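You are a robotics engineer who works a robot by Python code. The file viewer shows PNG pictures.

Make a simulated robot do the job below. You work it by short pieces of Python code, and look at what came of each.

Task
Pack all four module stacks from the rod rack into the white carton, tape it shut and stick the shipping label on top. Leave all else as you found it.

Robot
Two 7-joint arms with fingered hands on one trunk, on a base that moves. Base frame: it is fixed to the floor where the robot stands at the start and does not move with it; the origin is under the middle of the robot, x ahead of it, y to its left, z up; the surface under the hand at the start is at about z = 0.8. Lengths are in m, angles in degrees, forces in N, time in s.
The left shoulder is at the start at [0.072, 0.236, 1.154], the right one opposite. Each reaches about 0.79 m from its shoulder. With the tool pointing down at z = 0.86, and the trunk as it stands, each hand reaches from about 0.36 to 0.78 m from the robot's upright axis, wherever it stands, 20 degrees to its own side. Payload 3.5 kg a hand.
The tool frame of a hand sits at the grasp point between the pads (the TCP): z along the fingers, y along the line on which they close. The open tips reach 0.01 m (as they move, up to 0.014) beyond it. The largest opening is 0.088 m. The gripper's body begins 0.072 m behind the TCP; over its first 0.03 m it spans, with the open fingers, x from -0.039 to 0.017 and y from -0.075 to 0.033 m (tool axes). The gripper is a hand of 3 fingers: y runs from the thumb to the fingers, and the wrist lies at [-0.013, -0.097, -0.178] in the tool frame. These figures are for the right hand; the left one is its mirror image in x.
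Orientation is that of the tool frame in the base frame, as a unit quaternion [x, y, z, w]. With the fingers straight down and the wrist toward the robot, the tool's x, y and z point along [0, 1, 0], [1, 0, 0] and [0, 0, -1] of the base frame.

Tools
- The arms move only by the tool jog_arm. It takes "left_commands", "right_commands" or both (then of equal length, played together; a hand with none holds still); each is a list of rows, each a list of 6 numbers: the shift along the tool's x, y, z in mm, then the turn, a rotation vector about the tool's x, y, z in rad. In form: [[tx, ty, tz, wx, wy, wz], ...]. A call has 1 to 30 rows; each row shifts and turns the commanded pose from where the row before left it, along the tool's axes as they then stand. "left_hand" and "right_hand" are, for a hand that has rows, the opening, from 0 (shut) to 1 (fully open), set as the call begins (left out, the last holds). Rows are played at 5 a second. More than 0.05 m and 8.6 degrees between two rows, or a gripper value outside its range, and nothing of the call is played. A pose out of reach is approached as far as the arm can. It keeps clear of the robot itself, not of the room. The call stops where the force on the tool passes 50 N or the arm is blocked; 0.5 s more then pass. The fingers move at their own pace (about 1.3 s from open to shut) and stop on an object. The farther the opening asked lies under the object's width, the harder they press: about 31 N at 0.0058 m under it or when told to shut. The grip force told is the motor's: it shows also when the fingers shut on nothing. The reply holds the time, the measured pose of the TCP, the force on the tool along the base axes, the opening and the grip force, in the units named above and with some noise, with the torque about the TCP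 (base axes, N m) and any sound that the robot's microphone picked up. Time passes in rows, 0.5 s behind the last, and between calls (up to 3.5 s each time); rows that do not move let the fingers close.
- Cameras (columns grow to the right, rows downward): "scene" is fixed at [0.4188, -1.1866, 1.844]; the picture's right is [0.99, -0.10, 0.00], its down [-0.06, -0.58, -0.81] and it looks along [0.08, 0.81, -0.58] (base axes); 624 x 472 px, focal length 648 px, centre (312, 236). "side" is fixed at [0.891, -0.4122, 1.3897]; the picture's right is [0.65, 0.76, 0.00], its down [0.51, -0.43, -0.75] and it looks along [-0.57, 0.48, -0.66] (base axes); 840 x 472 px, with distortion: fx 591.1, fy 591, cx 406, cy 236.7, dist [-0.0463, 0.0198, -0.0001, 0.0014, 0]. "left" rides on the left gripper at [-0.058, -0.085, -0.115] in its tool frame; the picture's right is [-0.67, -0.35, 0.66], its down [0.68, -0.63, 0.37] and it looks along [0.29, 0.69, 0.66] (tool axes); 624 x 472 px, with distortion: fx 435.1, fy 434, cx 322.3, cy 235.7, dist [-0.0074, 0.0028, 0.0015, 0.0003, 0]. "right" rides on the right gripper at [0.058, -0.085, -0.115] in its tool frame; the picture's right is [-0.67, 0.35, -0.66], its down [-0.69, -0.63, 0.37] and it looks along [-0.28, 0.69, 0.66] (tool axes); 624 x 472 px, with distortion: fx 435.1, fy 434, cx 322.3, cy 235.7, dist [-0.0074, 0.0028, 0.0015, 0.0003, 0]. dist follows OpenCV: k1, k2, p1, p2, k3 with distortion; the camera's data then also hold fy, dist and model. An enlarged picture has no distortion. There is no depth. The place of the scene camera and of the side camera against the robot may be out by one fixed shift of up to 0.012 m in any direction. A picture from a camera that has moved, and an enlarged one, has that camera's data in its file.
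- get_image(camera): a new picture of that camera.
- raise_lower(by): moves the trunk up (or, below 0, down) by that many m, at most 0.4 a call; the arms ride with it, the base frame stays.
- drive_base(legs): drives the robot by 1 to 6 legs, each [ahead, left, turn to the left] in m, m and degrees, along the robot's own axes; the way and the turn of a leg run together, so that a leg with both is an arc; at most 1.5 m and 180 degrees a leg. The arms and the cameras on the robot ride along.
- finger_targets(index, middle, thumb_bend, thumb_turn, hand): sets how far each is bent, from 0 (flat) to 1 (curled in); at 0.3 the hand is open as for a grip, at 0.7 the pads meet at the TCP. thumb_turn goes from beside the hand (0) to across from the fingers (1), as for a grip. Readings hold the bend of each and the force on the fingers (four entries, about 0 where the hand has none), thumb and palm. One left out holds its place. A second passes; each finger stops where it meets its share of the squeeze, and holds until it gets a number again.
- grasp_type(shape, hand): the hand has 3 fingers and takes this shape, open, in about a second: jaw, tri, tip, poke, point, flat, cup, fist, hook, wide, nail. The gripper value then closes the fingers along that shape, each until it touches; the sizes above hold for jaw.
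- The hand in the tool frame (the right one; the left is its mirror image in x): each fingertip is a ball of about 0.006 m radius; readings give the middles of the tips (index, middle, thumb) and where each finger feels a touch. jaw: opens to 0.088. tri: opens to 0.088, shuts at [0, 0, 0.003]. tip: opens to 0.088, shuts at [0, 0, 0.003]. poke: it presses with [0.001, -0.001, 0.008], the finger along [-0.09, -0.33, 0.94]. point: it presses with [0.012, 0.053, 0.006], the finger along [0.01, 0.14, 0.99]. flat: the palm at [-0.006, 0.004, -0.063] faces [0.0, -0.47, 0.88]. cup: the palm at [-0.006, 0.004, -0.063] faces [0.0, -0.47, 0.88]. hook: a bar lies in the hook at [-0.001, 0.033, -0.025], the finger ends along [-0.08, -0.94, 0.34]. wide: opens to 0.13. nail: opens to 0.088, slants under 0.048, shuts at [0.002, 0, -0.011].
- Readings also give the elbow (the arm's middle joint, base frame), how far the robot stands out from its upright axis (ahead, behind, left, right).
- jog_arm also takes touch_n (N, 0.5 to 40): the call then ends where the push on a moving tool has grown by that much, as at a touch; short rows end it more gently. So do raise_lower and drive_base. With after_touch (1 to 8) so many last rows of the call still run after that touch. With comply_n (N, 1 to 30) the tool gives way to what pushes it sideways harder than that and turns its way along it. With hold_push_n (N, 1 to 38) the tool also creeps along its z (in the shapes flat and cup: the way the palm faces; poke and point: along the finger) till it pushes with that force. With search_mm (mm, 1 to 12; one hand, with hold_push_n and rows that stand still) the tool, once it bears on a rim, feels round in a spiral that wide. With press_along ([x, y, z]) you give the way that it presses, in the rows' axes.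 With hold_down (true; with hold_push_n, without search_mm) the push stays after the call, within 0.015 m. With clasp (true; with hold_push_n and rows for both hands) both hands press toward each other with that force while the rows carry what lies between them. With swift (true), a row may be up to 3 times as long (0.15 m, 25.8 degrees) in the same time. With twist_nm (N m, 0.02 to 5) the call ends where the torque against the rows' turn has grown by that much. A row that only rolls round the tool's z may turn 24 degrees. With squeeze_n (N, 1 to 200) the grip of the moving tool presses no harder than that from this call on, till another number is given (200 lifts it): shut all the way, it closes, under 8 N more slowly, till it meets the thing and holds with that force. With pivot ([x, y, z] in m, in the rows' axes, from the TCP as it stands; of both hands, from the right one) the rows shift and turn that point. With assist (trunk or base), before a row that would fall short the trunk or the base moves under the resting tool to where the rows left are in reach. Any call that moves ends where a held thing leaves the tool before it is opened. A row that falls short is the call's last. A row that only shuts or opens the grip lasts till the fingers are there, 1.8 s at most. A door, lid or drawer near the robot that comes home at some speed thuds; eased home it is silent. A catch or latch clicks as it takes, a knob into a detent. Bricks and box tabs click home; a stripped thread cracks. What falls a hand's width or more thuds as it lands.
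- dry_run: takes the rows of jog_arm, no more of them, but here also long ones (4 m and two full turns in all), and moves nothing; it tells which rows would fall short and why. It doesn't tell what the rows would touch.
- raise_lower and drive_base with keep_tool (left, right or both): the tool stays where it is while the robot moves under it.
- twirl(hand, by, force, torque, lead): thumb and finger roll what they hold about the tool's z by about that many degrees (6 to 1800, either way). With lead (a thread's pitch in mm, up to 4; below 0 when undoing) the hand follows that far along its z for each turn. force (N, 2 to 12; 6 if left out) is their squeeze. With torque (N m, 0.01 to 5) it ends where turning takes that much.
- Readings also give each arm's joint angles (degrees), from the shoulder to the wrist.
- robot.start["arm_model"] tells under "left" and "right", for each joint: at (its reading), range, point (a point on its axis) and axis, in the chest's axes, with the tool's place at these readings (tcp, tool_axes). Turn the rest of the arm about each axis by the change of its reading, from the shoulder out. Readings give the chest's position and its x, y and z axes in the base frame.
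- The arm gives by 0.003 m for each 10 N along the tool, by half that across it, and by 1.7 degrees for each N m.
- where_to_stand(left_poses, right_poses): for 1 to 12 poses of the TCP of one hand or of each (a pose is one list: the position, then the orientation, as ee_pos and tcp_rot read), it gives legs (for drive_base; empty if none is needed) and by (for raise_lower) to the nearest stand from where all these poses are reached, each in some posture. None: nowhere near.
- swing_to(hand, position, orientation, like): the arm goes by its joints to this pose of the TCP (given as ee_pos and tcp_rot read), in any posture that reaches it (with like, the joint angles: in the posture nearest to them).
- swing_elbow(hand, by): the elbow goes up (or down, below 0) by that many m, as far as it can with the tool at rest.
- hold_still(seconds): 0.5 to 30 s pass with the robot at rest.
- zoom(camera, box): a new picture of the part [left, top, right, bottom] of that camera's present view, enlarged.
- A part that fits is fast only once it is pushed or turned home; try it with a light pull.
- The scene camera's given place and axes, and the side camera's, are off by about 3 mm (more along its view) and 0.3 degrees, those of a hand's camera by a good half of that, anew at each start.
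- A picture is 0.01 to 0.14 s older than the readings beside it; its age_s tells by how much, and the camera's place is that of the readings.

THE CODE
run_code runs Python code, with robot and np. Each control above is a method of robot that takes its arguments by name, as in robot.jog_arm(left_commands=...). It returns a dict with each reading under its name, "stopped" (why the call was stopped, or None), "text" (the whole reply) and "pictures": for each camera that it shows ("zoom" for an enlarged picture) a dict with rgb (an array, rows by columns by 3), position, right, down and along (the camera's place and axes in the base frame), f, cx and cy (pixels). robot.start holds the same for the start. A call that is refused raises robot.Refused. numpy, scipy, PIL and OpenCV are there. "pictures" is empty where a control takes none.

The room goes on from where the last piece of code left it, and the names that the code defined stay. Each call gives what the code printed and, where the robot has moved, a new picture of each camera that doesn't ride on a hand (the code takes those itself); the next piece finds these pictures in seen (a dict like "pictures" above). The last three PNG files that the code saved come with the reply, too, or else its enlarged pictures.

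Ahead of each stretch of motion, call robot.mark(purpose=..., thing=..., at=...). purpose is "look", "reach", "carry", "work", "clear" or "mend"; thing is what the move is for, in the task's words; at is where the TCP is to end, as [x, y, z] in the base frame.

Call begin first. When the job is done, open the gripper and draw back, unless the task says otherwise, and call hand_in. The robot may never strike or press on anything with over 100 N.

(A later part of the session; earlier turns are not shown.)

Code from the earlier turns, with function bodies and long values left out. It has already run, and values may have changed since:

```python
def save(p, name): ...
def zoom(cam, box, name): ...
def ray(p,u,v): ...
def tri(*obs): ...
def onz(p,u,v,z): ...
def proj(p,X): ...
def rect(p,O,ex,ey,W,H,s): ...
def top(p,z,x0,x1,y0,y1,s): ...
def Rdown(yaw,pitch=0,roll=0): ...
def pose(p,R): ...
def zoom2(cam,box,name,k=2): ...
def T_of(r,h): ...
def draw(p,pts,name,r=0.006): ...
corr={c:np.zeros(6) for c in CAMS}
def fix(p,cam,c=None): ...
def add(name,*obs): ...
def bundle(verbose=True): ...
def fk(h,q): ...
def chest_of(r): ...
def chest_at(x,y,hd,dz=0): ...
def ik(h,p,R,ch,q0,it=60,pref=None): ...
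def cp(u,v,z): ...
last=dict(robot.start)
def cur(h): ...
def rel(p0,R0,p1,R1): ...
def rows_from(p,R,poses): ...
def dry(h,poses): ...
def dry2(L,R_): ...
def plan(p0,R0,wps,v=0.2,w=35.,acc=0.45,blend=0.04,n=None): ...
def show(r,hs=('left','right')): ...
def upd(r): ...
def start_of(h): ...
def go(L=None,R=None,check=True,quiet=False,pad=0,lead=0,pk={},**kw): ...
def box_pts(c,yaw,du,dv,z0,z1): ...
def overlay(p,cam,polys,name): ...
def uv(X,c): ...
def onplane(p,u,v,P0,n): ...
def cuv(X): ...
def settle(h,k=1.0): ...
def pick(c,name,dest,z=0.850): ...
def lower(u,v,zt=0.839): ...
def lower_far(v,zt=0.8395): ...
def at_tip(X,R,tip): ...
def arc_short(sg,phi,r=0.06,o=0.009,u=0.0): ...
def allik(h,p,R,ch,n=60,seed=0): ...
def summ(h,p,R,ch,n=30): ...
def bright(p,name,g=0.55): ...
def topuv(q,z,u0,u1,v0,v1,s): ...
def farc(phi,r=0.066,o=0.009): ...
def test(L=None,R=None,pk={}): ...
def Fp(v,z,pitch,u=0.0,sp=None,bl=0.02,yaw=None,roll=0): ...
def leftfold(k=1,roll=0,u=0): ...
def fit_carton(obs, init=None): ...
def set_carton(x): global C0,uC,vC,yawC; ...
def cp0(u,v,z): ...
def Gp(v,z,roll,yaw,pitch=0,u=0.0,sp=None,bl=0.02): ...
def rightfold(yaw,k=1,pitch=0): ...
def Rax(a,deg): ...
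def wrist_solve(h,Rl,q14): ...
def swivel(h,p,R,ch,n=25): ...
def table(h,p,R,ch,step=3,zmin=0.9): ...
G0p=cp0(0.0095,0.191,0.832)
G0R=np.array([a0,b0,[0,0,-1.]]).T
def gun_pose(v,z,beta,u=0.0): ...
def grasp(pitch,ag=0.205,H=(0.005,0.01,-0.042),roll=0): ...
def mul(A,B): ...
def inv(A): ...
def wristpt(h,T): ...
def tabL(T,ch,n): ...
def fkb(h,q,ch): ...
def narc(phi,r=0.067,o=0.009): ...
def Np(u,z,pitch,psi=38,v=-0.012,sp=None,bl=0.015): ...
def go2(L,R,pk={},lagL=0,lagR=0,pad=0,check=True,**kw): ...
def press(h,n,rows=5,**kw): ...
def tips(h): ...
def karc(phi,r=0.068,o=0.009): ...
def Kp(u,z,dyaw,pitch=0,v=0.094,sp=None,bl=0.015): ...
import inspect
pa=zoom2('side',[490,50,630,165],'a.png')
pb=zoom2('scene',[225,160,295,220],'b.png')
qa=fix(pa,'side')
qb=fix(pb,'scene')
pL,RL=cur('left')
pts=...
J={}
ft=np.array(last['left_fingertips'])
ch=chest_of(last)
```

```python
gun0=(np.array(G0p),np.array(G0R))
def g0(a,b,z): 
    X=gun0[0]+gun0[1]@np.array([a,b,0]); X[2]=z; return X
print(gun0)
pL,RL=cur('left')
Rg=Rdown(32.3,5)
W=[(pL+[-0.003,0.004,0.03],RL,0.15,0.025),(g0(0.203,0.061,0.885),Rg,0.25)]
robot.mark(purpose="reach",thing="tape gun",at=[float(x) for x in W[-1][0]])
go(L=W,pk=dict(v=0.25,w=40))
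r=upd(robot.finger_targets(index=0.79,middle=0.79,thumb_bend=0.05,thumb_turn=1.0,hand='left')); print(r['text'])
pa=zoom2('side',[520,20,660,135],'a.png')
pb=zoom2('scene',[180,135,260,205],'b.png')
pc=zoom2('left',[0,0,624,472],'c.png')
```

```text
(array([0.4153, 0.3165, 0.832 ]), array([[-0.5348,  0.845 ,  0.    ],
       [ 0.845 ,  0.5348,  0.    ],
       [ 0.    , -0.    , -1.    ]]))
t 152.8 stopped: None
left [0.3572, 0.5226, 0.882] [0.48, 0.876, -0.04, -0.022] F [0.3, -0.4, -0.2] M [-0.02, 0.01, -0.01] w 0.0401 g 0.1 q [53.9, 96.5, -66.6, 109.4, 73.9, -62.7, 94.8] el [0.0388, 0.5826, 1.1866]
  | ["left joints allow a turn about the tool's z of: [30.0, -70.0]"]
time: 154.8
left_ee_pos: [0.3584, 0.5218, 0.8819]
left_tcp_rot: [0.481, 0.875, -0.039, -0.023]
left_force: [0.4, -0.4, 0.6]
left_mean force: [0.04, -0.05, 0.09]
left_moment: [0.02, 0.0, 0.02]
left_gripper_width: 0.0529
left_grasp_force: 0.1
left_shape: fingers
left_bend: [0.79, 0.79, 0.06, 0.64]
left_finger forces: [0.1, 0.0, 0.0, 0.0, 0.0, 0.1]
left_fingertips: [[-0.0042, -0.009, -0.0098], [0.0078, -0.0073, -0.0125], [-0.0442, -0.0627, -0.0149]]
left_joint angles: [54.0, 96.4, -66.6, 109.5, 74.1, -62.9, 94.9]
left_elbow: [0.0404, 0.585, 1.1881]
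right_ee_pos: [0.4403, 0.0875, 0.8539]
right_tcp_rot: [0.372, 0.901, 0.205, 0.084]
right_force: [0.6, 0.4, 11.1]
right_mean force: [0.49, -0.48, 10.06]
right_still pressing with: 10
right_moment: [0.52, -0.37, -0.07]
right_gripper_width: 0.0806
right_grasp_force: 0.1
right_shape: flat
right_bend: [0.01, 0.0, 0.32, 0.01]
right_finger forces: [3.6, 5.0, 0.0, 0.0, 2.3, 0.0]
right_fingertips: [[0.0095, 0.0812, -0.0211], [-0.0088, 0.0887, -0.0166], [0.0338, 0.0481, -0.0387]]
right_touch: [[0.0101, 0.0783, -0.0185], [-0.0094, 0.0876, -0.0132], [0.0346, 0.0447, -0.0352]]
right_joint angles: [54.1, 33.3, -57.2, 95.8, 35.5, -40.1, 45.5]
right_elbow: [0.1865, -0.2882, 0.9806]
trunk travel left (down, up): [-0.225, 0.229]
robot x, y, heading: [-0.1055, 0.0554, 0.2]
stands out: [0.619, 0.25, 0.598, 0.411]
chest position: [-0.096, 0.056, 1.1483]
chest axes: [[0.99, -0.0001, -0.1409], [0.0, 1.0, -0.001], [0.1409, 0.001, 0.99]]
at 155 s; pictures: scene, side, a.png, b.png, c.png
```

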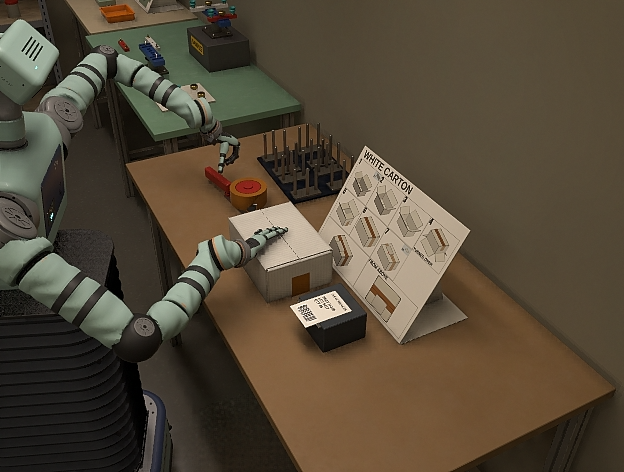

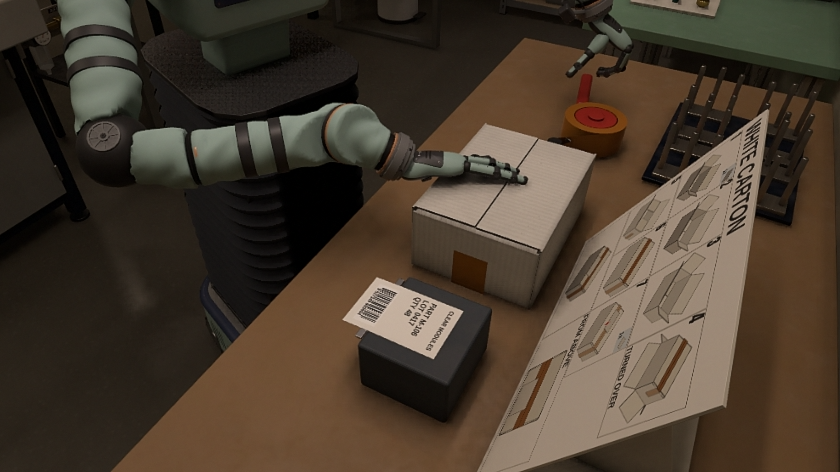

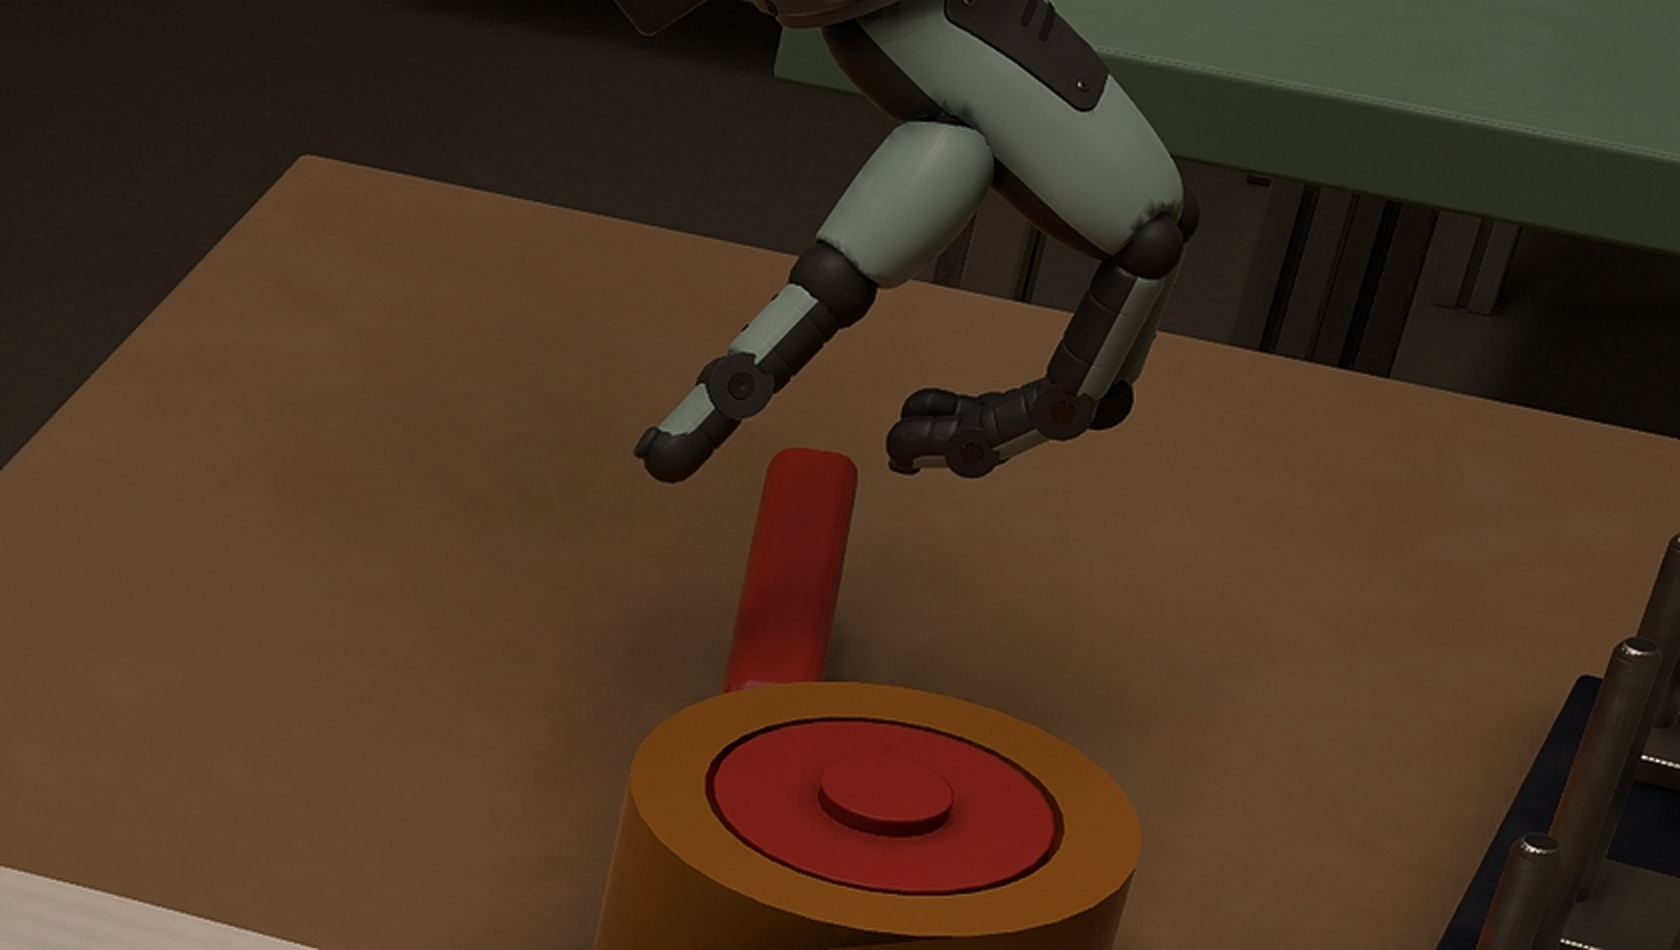

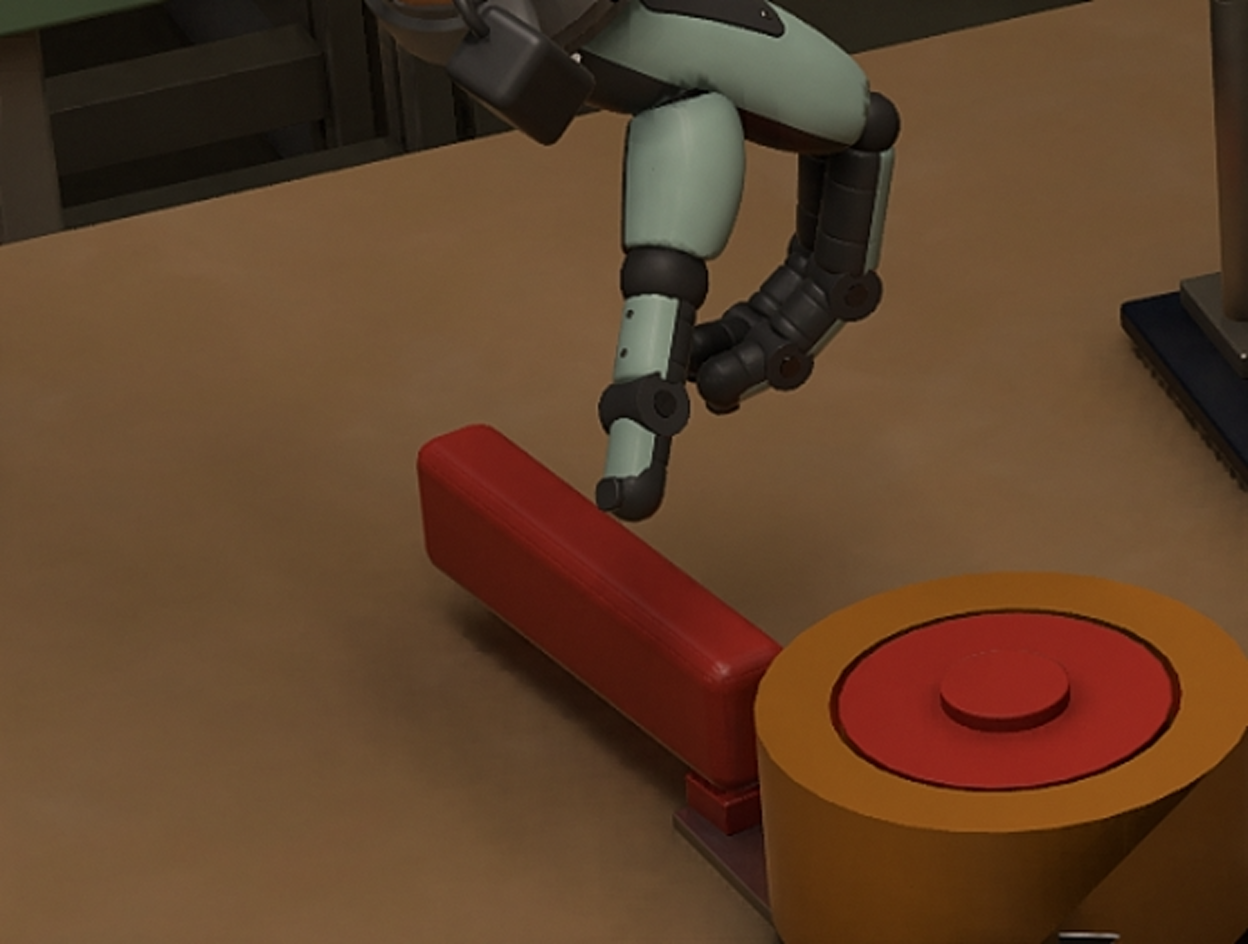

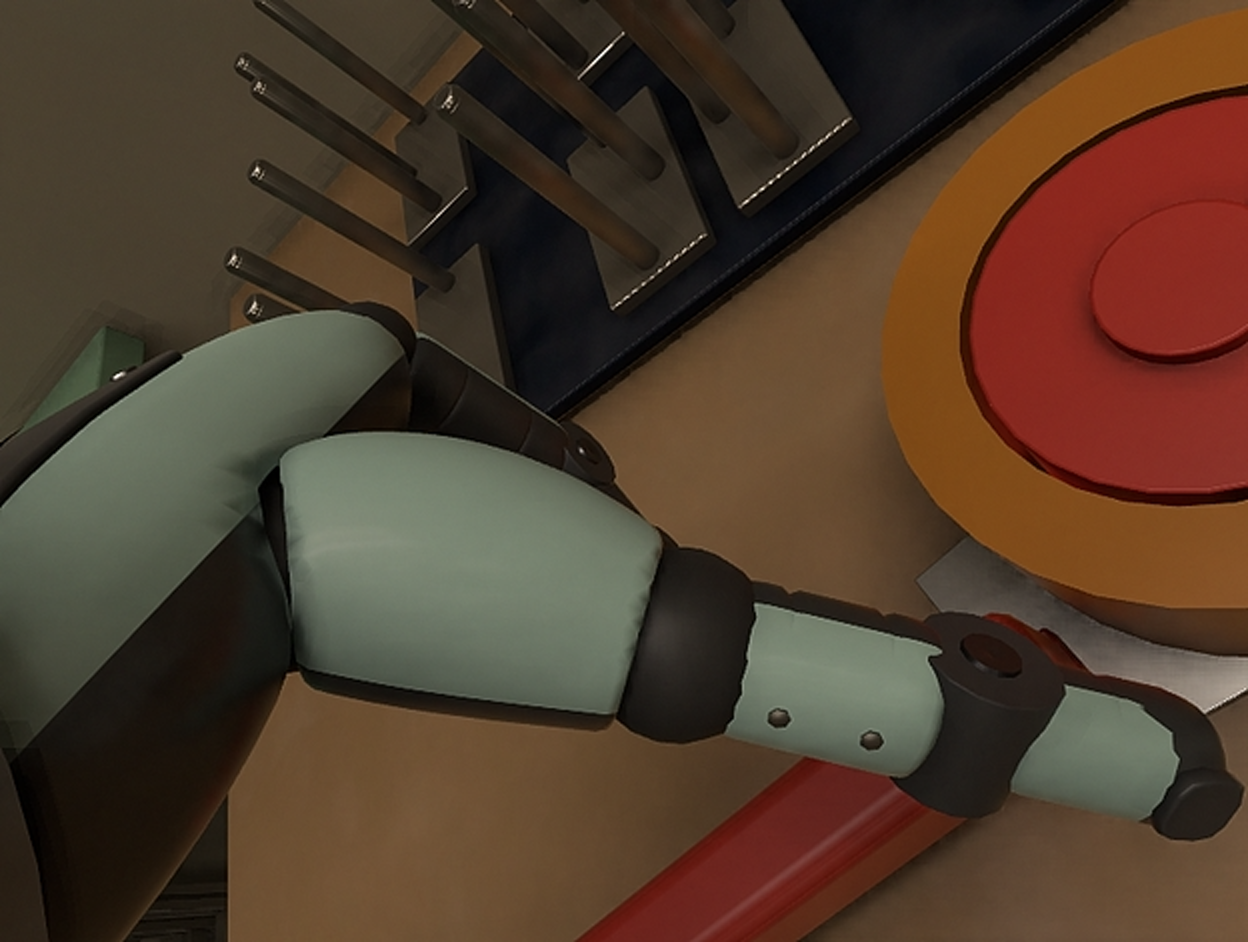

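```python
qa=fix(pa,'side'); qb=fix(pb,'scene')
pL,RL=cur('left')
pts={'iMCP':((1146,245),(868,125)),'iPIP':((1063,411),(857,293)),'iDIP':((970,454),(789,368)),'itip':((912,442),(722,380)),'tMCP':((833,283),(664,280)),'tIP':((738,384),(645,407)),'ttip':((672,452),(635,490))}
J2={}
for k,(a,b) in pts.items():
    X,e=tri((qa,*a),(qb,*b)); J2[k]=RL.T@(X-pL); print(k,J2[k].round(4),e.round(4))
ch_=[J2['iMCP'],J2['iPIP'],J2['iDIP'],J2['itip']]
print([(round(np.linalg.norm((ch_[j+1]-ch_[j])[1:]),4),round(np.degrees(np.arctan2((ch_[j+1]-ch_[j])[1],(ch_[j+1]-ch_[j])[2])),1)) for j in range(3)])
# handle box overlay
def box(a0,a1,b0,b1,z0,z1):
    P=[[g0(a,b,z) for a,b in((a0,b0),(a1,b0),(a1,b1),(a0,b1))] for z in (z0,z1)]
    return P+[[P[0][i],P[1][i]] for i in range(4)]
B=box(0.164,0.288,0.0225,0.0435,0.817,0.847)+box(0.05,0.182,0.018,0.06,0.802,0.804)
tp=[[pL+RL@np.array(t),pL+RL@np.array(t)+[0,0,0.001]] for t in last['left_fingertips']]
overlay(pa,'side',B+tp,'a.png'); overlay(pb,'scene',B+tp,'b.png')
```

```text
iMCP [-0.0128  0.0211 -0.0677] [0.0001 0.0001]
iPIP [-0.0168  0.0162 -0.03  ] [0.0004 0.0004]
iDIP [-0.0139  0.0006 -0.0145] [0.0003 0.0003]
itip [-0.006  -0.0115 -0.011 ] [0.0006 0.0006]
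tMCP [-0.0278 -0.0401 -0.0516] [0.0001 0.0001]
tIP [-0.0419 -0.0537 -0.0312] [0.0001 0.0001]
ttip [-0.0533 -0.0633 -0.0186] [0.0005 0.0005]
[(np.float64(0.038), np.float64(-7.4)), (np.float64(0.022), np.float64(-45.1)), (np.float64(0.0127), np.float64(-73.7))]
at 155 s; pictures: a.png, b.png
```

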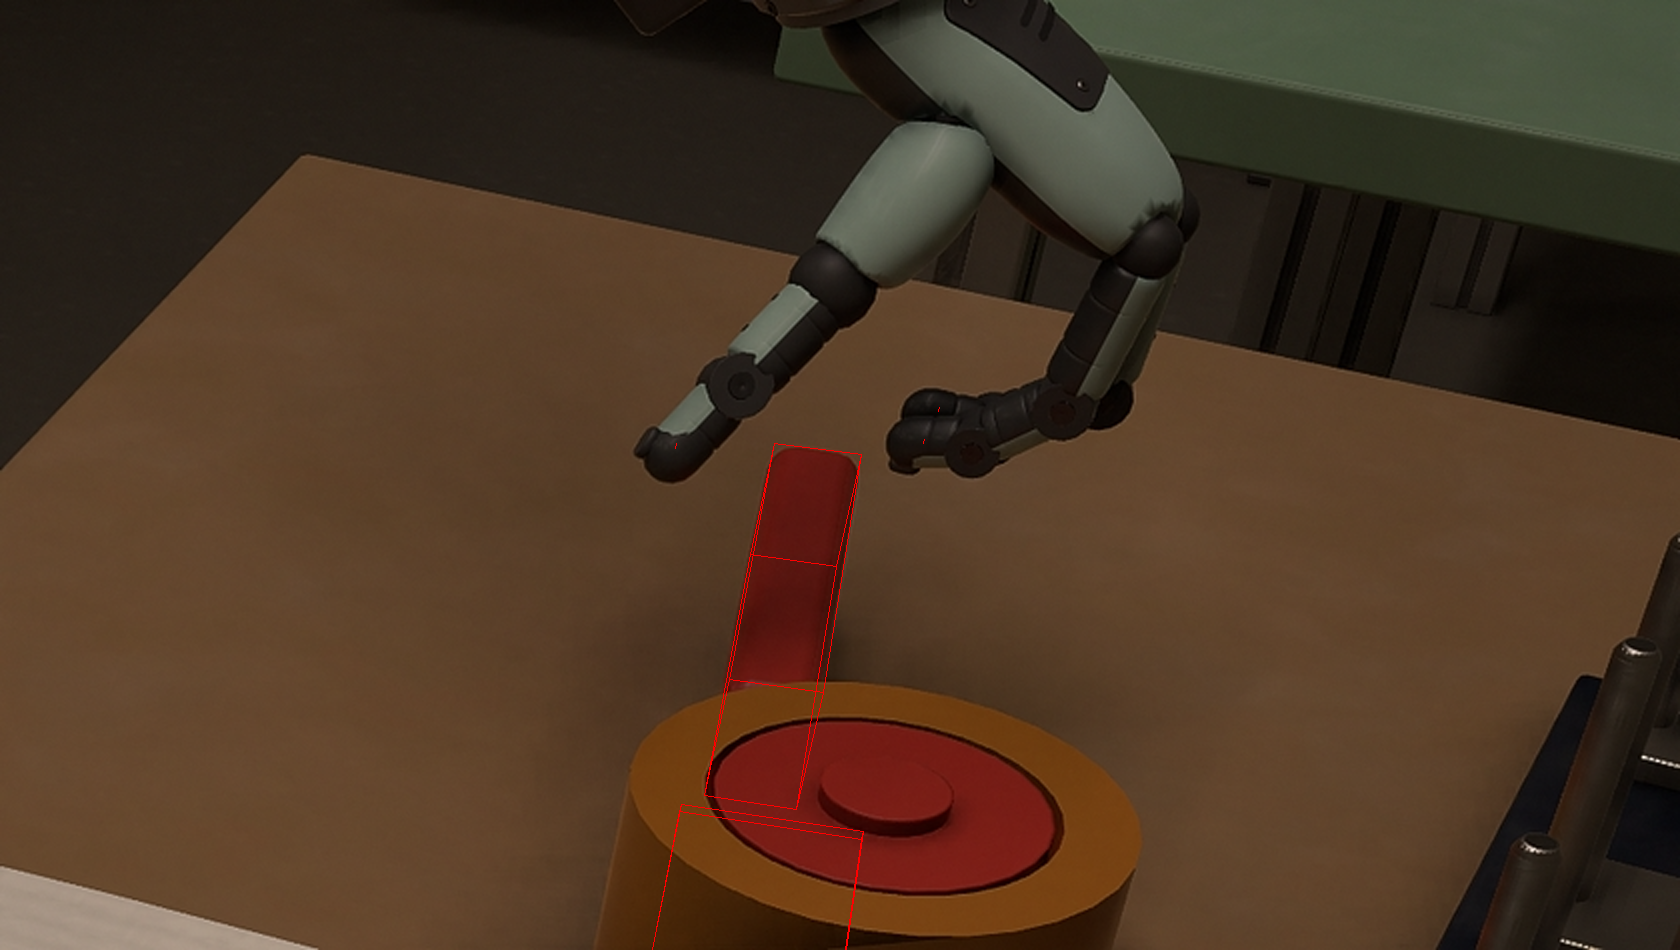

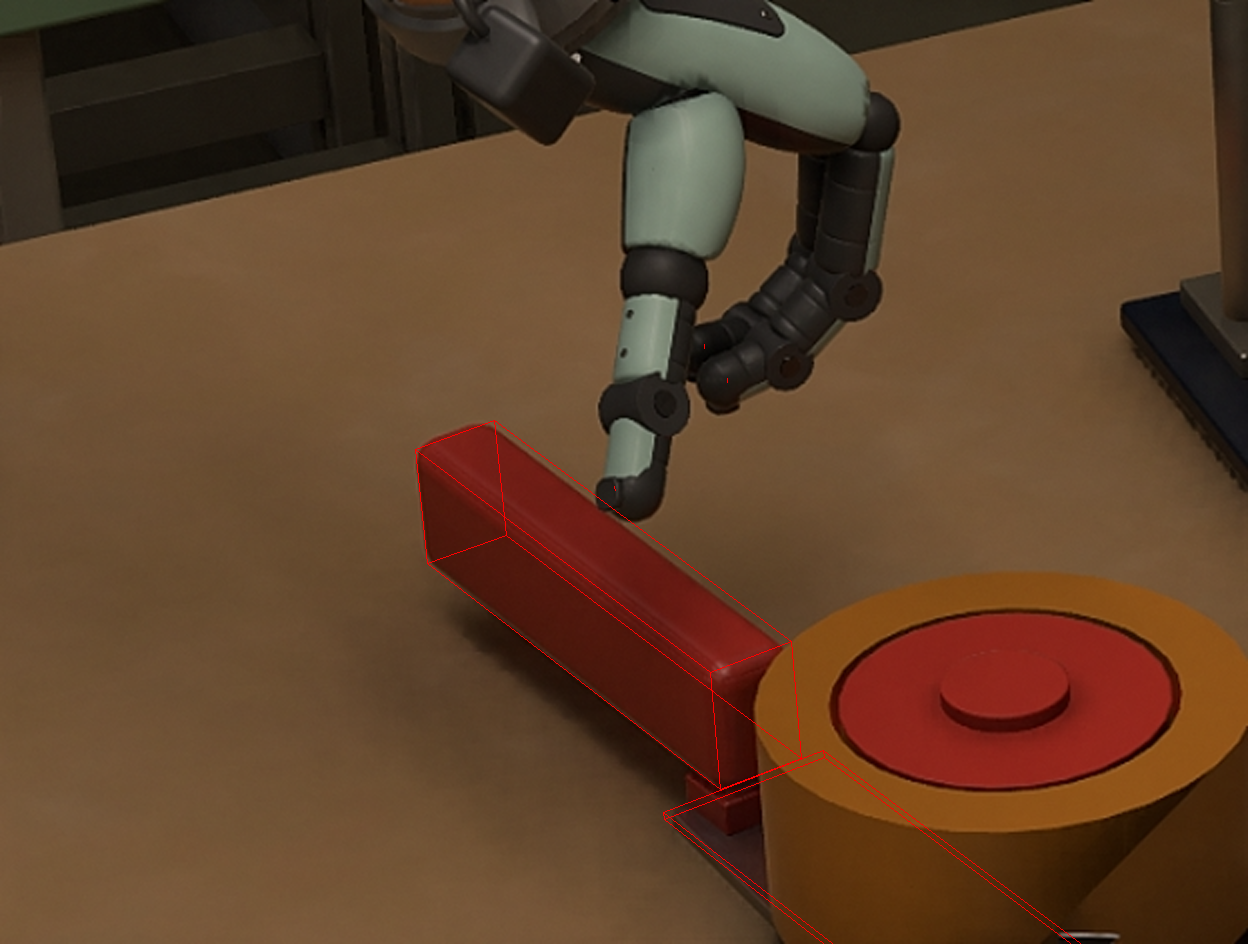

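```python
CH={'i':[((-0.010,0.0235,-0.0675),.0075),((-0.008,0.0185,-0.029),.0068),((-0.0055,0.003,-0.0135),.0062),((-0.0042,-0.009,-0.0098),.006)],
'm':[((0.007,0.029,-0.069),.0075),((0.0075,0.027,-0.027),.0068),((0.0078,0.0088,-0.0122),.0062),((0.0078,-0.0073,-0.0125),.006)],
't':[((-0.009,-0.0254,-0.0785),.012),((-0.025,-0.039,-0.051),.0105),((-0.038,-0.053,-0.030),.008),((-0.048,-0.0627,-0.016),.007)]}
def spheres(ch):
    o=[]
    for (a,ra),(b,rb) in zip(ch[:-1],ch[1:]):
        for t in np.linspace(0,1,12): o.append(np.r_[np.array(a)*(1-t)+np.array(b)*t,ra*(1-t)+rb*t])
    return np.array(o)
SP={k:spheres(v) for k,v in CH.items()}
def clear(p,R,rc=0.003):
    out={}
    for k,S_ in SP.items():
        X=p+S_[:,:3]@R.T; G=(X-gun0[0])@gun0[1]
        d=np.maximum(np.abs(G-[0.226,0.033,0])-(np.array([0.062,0.0105,0.015])-rc),0)
        out[k]=round(1000*(np.linalg.norm(d,axis=1)-rc-S_[:,3]).min(),1); out[k+'T']=round(1000*(X[:,2]-S_[:,3]-0.802).min(),1)
    return out
for pitch,roll in ((0,10),(0,-10),(5,-9),(-5,-12)):
    R=Rdown(32.3,pitch,roll); print(pitch,roll,'x axis z',R[2,0].round(2))
    for b,z in ((0.062,0.83),(0.062,0.815),(0.061,0.808),(0.059,0.803),(0.056,0.80),(0.05,0.7985),(0.044,0.7985),(0.040,0.7985),(0.037,0.7985)):
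        print('  ',b,z,{k:float(v) for k,v in clear(g0(0.203,b,z),R).items()})
```

```text
0 10 x axis z 0.17
   0.062 0.83 {'i': 3.5, 'iT': 30.9, 'm': 5.2, 'mT': 35.2, 't': 8.3, 'tT': 28.4}
   0.062 0.815 {'i': 3.5, 'iT': 15.9, 'm': 5.2, 'mT': 20.2, 't': -1.3, 'tT': 13.4}
   0.061 0.808 {'i': 2.9, 'iT': 8.9, 'm': 4.2, 'mT': 13.2, 't': -4.7, 'tT': 6.4}
   0.059 0.803 {'i': 3.5, 'iT': 3.9, 'm': 2.7, 'mT': 8.2, 't': -6.1, 'tT': 1.4}
   0.056 0.8 {'i': 3.8, 'iT': 0.9, 'm': 1.4, 'mT': 5.2, 't': -5.0, 'tT': -1.6}
   0.05 0.7985 {'i': 3.2, 'iT': -0.6, 'm': -0.9, 'mT': 3.7, 't': -0.4, 'tT': -3.1}
   0.044 0.7985 {'i': 1.4, 'iT': -0.6, 'm': -1.2, 'mT': 3.7, 't': 4.9, 'tT': -3.1}
   0.04 0.7985 {'i': -0.9, 'iT': -0.6, 'm': -1.2, 'mT': 3.7, 't': 8.5, 'tT': -3.1}
   0.037 0.7985 {'i': -3.1, 'iT': -0.6, 'm': -1.2, 'mT': 3.7, 't': 11.2, 'tT': -3.1}
0 -10 x axis z -0.17
   0.062 0.83 {'i': 3.5, 'iT': 32.4, 'm': 5.2, 'mT': 32.5, 't': 16.2, 'tT': 45.1}
   0.062 0.815 {'i': 3.5, 'iT': 17.4, 'm': 5.2, 'mT': 17.5, 't': 5.9, 'tT': 30.1}
   0.061 0.808 {'i': 2.6, 'iT': 10.4, 'm': 4.2, 'mT': 10.5, 't': 1.8, 'tT': 23.1}
   0.059 0.803 {'i': 2.6, 'iT': 5.4, 'm': 3.7, 'mT': 5.5, 't': -0.2, 'tT': 18.1}
   0.056 0.8 {'i': 2.6, 'iT': 2.4, 'm': 3.2, 'mT': 2.5, 't': -0.1, 'tT': 15.1}
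   0.05 0.7985 {'i': 1.7, 'iT': 0.9, 'm': 1.8, 'mT': 1.0, 't': 3.6, 'tT': 13.6}
   0.044 0.7985 {'i': -0.2, 'iT': 0.9, 'm': 1.5, 'mT': 1.0, 't': 8.7, 'tT': 13.6}
   0.04 0.7985 {'i': -2.4, 'iT': 0.9, 'm': 1.5, 'mT': 1.0, 't': 12.1, 'tT': 13.6}
   0.037 0.7985 {'i': -4.6, 'iT': 0.9, 'm': 1.5, 'mT': 1.0, 't': 14.6, 'tT': 13.6}
5 -9 x axis z -0.16
   0.062 0.83 {'i': 4.4, 'iT': 33.1, 'm': 6.2, 'mT': 31.8, 't': 17.2, 'tT': 49.7}
   0.062 0.815 {'i': 4.4, 'iT': 18.1, 'm': 6.2, 'mT': 16.8, 't': 6.1, 'tT': 34.7}
   0.061 0.808 {'i': 3.5, 'iT': 11.1, 'm': 5.2, 'mT': 9.8, 't': 1.5, 'tT': 27.7}
   0.059 0.803 {'i': 3.0, 'iT': 6.1, 'm': 4.3, 'mT': 4.8, 't': -0.8, 'tT': 22.7}
   0.056 0.8 {'i': 2.6, 'iT': 3.1, 'm': 3.4, 'mT': 1.8, 't': -1.1, 'tT': 19.7}
   0.05 0.7985 {'i': 1.5, 'iT': 1.6, 'm': 1.3, 'mT': 0.3, 't': 1.9, 'tT': 18.2}
   0.044 0.7985 {'i': 0.0, 'iT': 1.6, 'm': 0.8, 'mT': 0.3, 't': 6.2, 'tT': 18.2}
   0.04 0.7985 {'i': -1.0, 'iT': 1.6, 'm': 0.8, 'mT': 0.3, 't': 9.4, 'tT': 18.2}
   0.037 0.7985 {'i': -3.0, 'iT': 1.6, 'm': 0.8, 'mT': 0.3, 't': 11.8, 'tT': 18.2}
-5 -12 x axis z -0.21
   0.062 0.83 {'i': 2.6, 'iT': 31.6, 'm': 4.3, 'mT': 31.9, 't': 15.8, 'tT': 41.1}
   0.062 0.815 {'i': 2.6, 'iT': 16.6, 'm': 4.3, 'mT': 16.9, 't': 6.3, 'tT': 26.1}
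   0.061 0.808 {'i': 1.9, 'iT': 9.6, 'm': 3.5, 'mT': 9.9, 't': 2.6, 'tT': 19.1}
   0.059 0.803 {'i': 2.3, 'iT': 4.6, 'm': 3.5, 'mT': 4.9, 't': 1.0, 'tT': 14.1}
   0.056 0.8 {'i': 2.8, 'iT': 1.6, 'm': 3.4, 'mT': 1.9, 't': 1.6, 'tT': 11.1}
   0.05 0.7985 {'i': 1.7, 'iT': 0.1, 'm': 2.6, 'mT': 0.4, 't': 6.2, 'tT': 9.6}
   0.044 0.7985 {'i': -0.8, 'iT': 0.1, 'm': 2.2, 'mT': 0.4, 't': 11.5, 'tT': 9.6}
   0.04 0.7985 {'i': -3.9, 'iT': 0.1, 'm': 1.8, 'mT': 0.4, 't': 15.0, 'tT': 9.6}
   0.037 0.7985 {'i': -6.3, 'iT': 0.1, 'm': 1.3, 'mT': 0.4, 't': 17.7, 'tT': 9.6}
at 155 s; pictures: none, as the robot has not moved
```

```python
settle('left')
Ra=Rdown(32.3,-3,-11); Rb=Rdown(32.3,3,-9.5); ag=0.197
W=[(g0(ag,0.0625,0.835),Ra,0.15,0.01),(g0(ag,0.0615,0.807),Ra,0.06,0.004),(g0(ag,0.0555,0.799),Ra,0.03,0.003),(g0(ag,0.0425,0.7983),Rb,0.03)]
robot.mark(purpose="reach",thing="tape gun",at=[float(x) for x in W[-1][0]])
r=go(L=W,pk=dict(v=0.15,w=30),pad=1)
pL,RL=cur('left'); print((pL-gun0[0])@gun0[1],pL,clear(pL,RL),last['left_finger forces'],last.get('left_fingertips'))
pa=zoom2('side',[520,45,660,160],'a.png')
pb=zoom2('scene',[185,150,275,220],'b.png')
overlay(pa,'side',B[:6],'a.png'); overlay(pb,'scene',B[:6],'b.png')
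pc=zoom2('left',[0,0,624,472],'c.png')
```

```text
t 158.1 stopped: None
left [0.345, 0.5039, 0.7987] [0.479, 0.874, -0.064, 0.059] F [-1.0, -0.3, 1.4] M [0.02, -0.01, 0.0] w 0.0461 g 2.5 q [43.3, 91.0, -70.5, 107.7, 47.9, -44.9, 110.7] el [0.041, 0.5853, 1.1509]
  | ["left joints allow a turn about the tool's z of: [30.0, -70.0]"]
[0.1959 0.0408 0.0333] [0.345  0.5039 0.7987] {'i': np.float64(-1.1), 'iT': np.float64(1.5), 'm': np.float64(0.9), 'mT': np.float64(0.7), 't': np.float64(9.8), 'tT': np.float64(16.8)} [1.7, 2.5, 0.1, 0.0, 0.1, 0.1] [[-0.0047, -0.0064, -0.0095], [0.0079, -0.0052, -0.0114], [0.0067, -0.0668, -0.0082]]
at 158 s; pictures: scene, side, a.png, b.png, c.png
```

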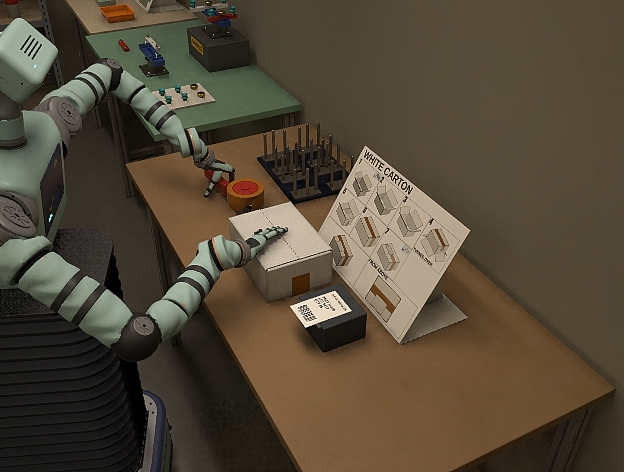

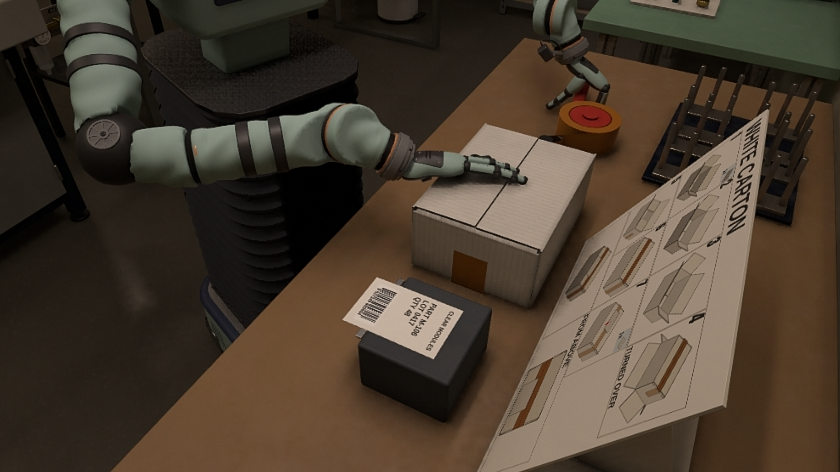

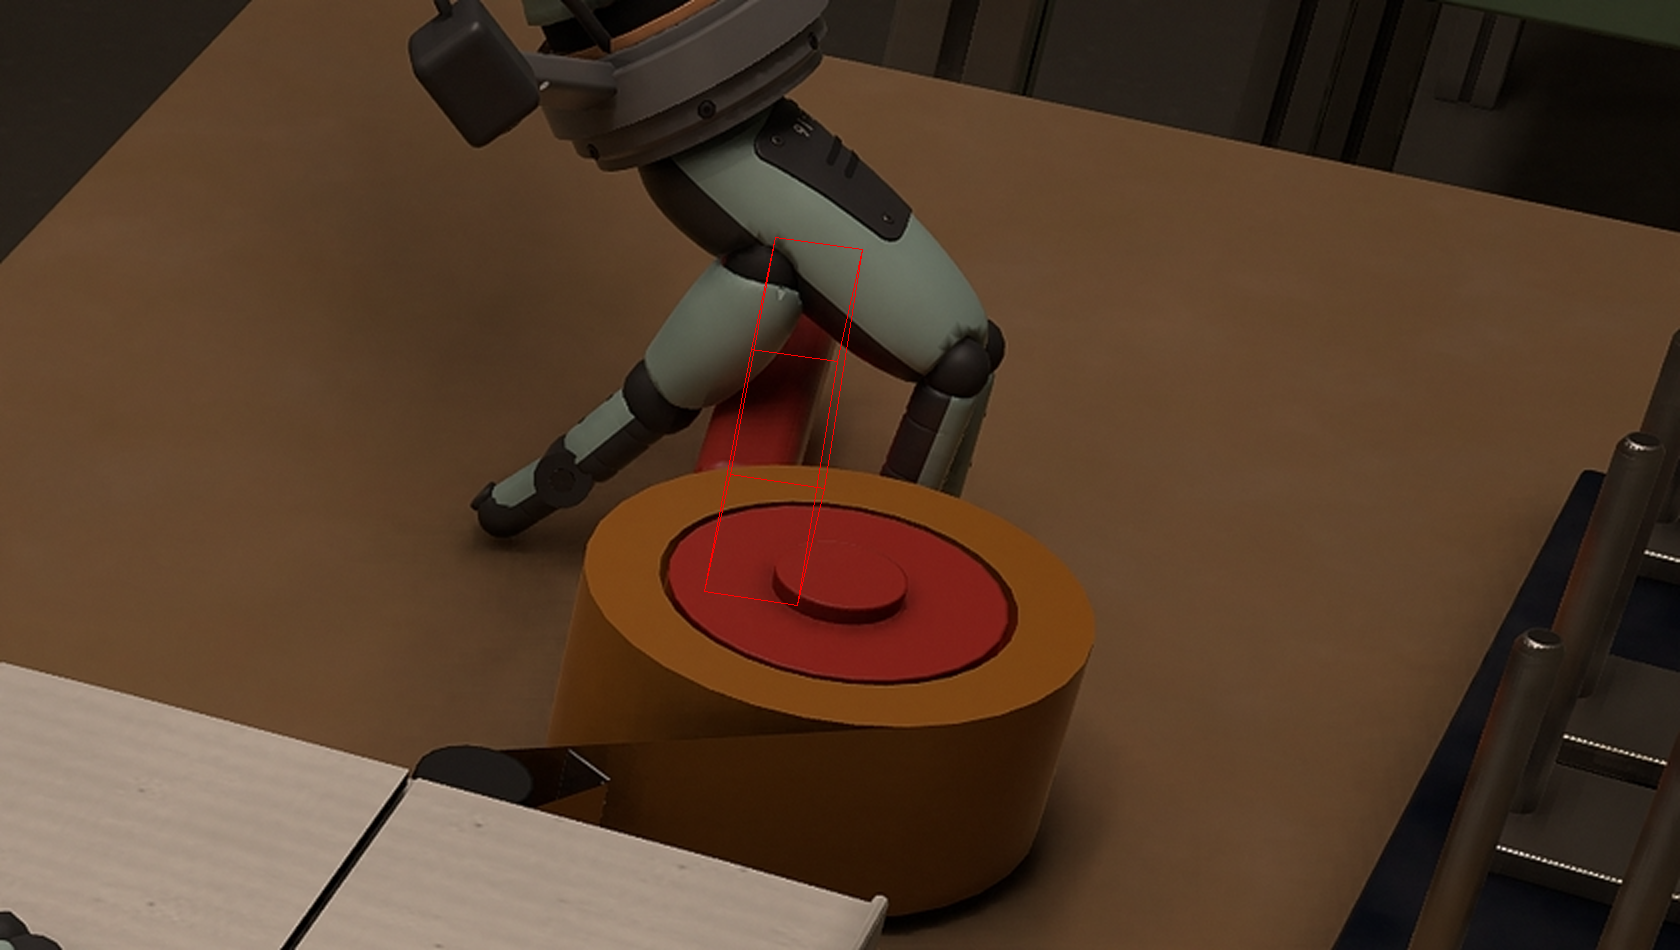

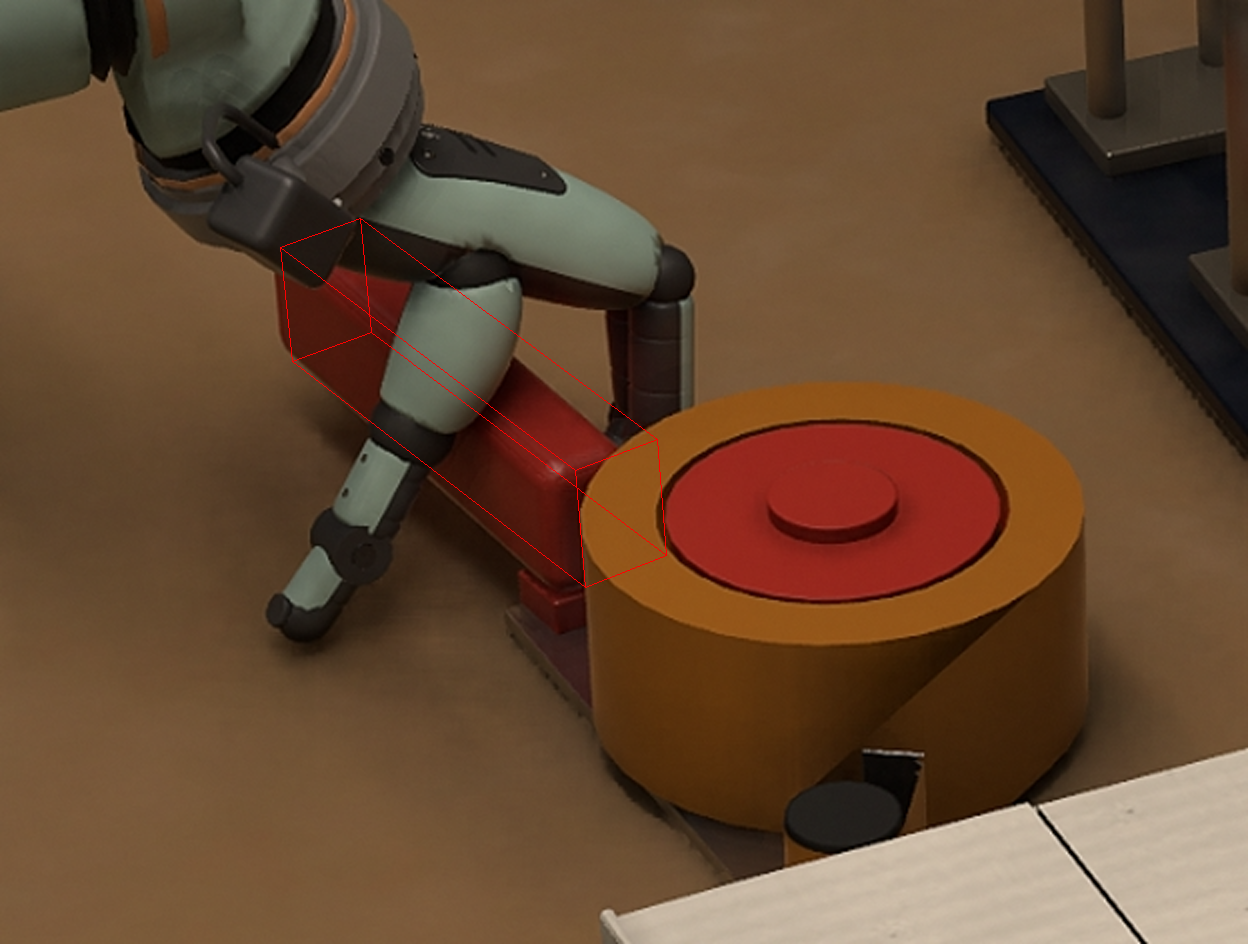

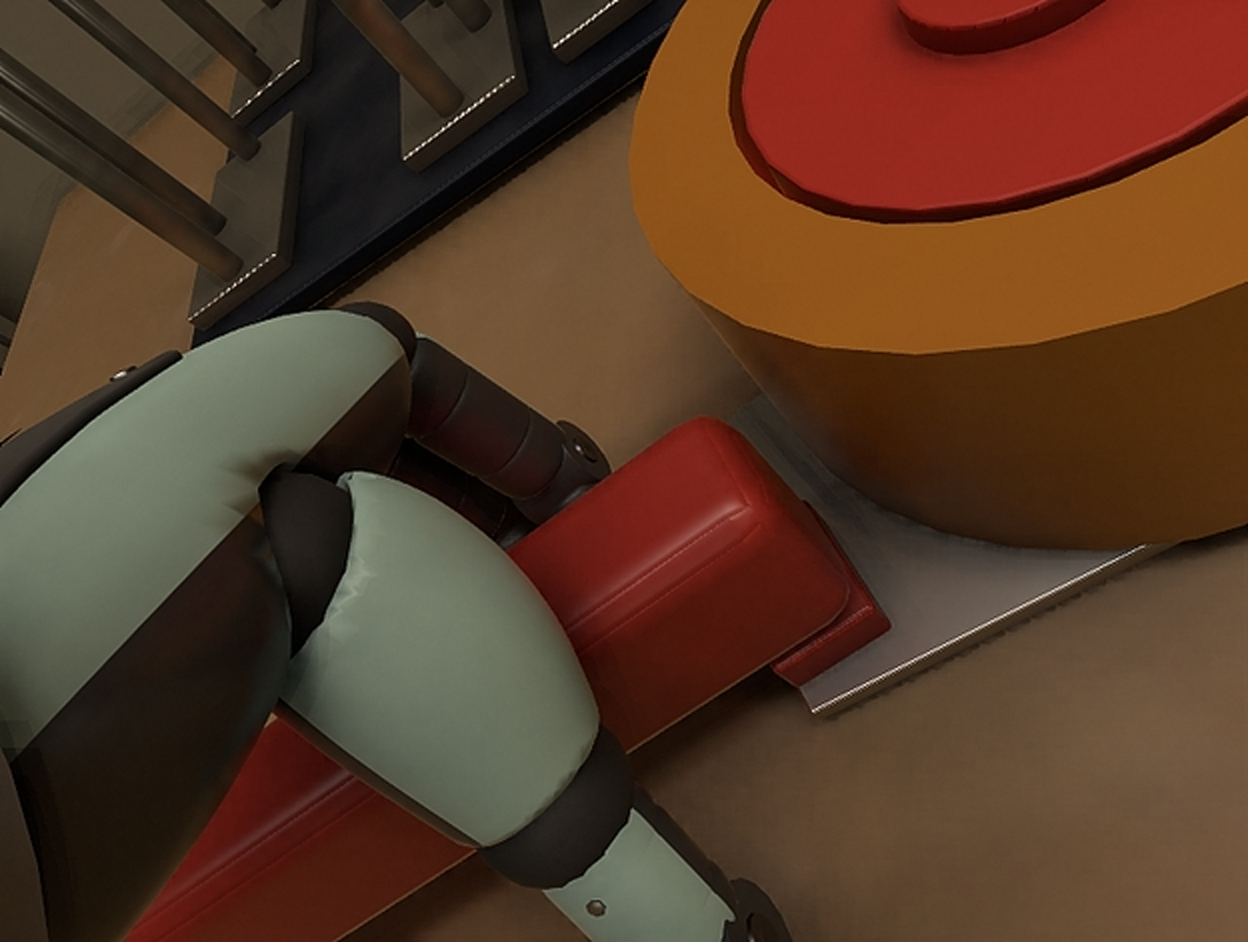

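```python
print(corr.keys())
knob0,e=tri((qa,886,790),(qb,1005,683)); print('knob0',((knob0-gun0[0])@gun0[1]).round(4),e)
pc0=onz(qb,675,820,0.804); print('plate corner0',((pc0-gun0[0])@gun0[1]).round(4))
qa2=fix(pa,'side'); qb2=fix(pb,'scene'); qc2=fix(pc,'left') if 'left' in corr else pc
knob,e=tri((qa2,840,575),(qb2,832,494)); print('knob',((knob-gun0[0])@gun0[1]).round(4),e)
rol,e=tri((qa2,473,775),(qb2,843,815)); print('roller',((rol-gun0[0])@gun0[1]).round(4),e)
pcn,e=tri((qc2,812,710),(qb2,507,613)); print('plate',((pcn-gun0[0])@gun0[1]).round(4),e)
for t in last['left_fingertips']: print(((pL+RL@np.array(t)-gun0[0])@gun0[1]).round(4))
print(last['left_bend'],last.get('left_touch'))
```

```text
dict_keys(['scene', 'side', 'left', 'right'])
knob0 [ 0.1024  0.059  -0.0271] [0.0006 0.0006]
plate corner0 [0.1775 0.0182 0.028 ]
knob [ 0.1019  0.0489 -0.028 ] [0.0004 0.0004]
roller [ 0.0008 -0.0164 -0.0256] [0.0001 0.0001]
plate [0.1827 0.0129 0.0273] [0. 0.]
[0.1929 0.035  0.0228]
[0.2056 0.0362 0.0231]
[ 0.2039 -0.0255  0.0226]
[0.78, 0.78, 0.0, 1.0] [[-0.0046, -0.0027, -0.0155], [0.011, 0.01, -0.0035], None]
at 158 s; pictures: none, as the robot has not moved
```

```python
pL,RL=cur('left'); it=np.array([-0.0045,-0.008,-0.0098]); X=pL+RL@it
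Rc=Rdown(29.5,3,4)
W=[at_tip(X+[0,0,0.0025]-0.001*gun0[1][:,1],Rc,it)]
robot.mark(purpose="reach",thing="tape gun",at=[float(x) for x in W[-1][0]])
settle('left')
go(L=W,pk=dict(v=0.05,w=25),squeeze_n=200)
r=upd(robot.finger_targets(index=1.0,middle=1.0,hand='left'))
print('\n'.join(l for l in r['text'].split('\n') if l.startswith(('left','time','stop'))))
pa=zoom2('side',[520,45,660,160],'a.png')
pb=zoom2('scene',[185,150,275,220],'b.png')
pc=zoom2('left',[0,0,624,472],'c.png')
```

```text
t 159.4 stopped: None
left [0.3429, 0.5065, 0.8004] [0.504, 0.862, -0.007, -0.046] F [0.2, -0.4, -0.2] M [-0.02, 0.0, 0.02] w 0.0473 g 1.2 q [49.0, 87.6, -72.6, 108.5, 55.6, -62.3, 104.9] el [0.0576, 0.5759, 1.1445]
  | ["left joints allow a turn about the tool's z of: [30.0, -60.0]"]
time: 160.7
left_ee_pos: [0.3431, 0.5057, 0.8017]
left_tcp_rot: [0.504, 0.862, -0.01, -0.046]
left_force: [1.3, 0.5, -2.0]
left_mean force: [0.33, -0.12, -0.78]
left_moment: [-0.1, 0.07, 0.03]
left_gripper_width: 0.0447
left_grasp_force: 29.3
left_shape: fingers
left_bend: [0.83, 0.82, 0.0, 1.0]
left_finger forces: [17.8, 13.3, 0.0, 0.0, 27.7, 0.0]
left_fingertips: [[-0.0005, -0.0135, -0.017], [0.0096, -0.0125, -0.0162], [0.0283, -0.0646, -0.0155]]
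left_touch: [[-0.0026, -0.0076, -0.0212], [0.0083, -0.0121, -0.0183], [-0.0003, -0.0251, -0.0543]]
left_joint angles: [49.0, 87.8, -72.6, 108.6, 55.9, -62.2, 104.8]
left_elbow: [0.0572, 0.5795, 1.1484]
at 161 s; pictures: scene, side, a.png, b.png, c.png
```

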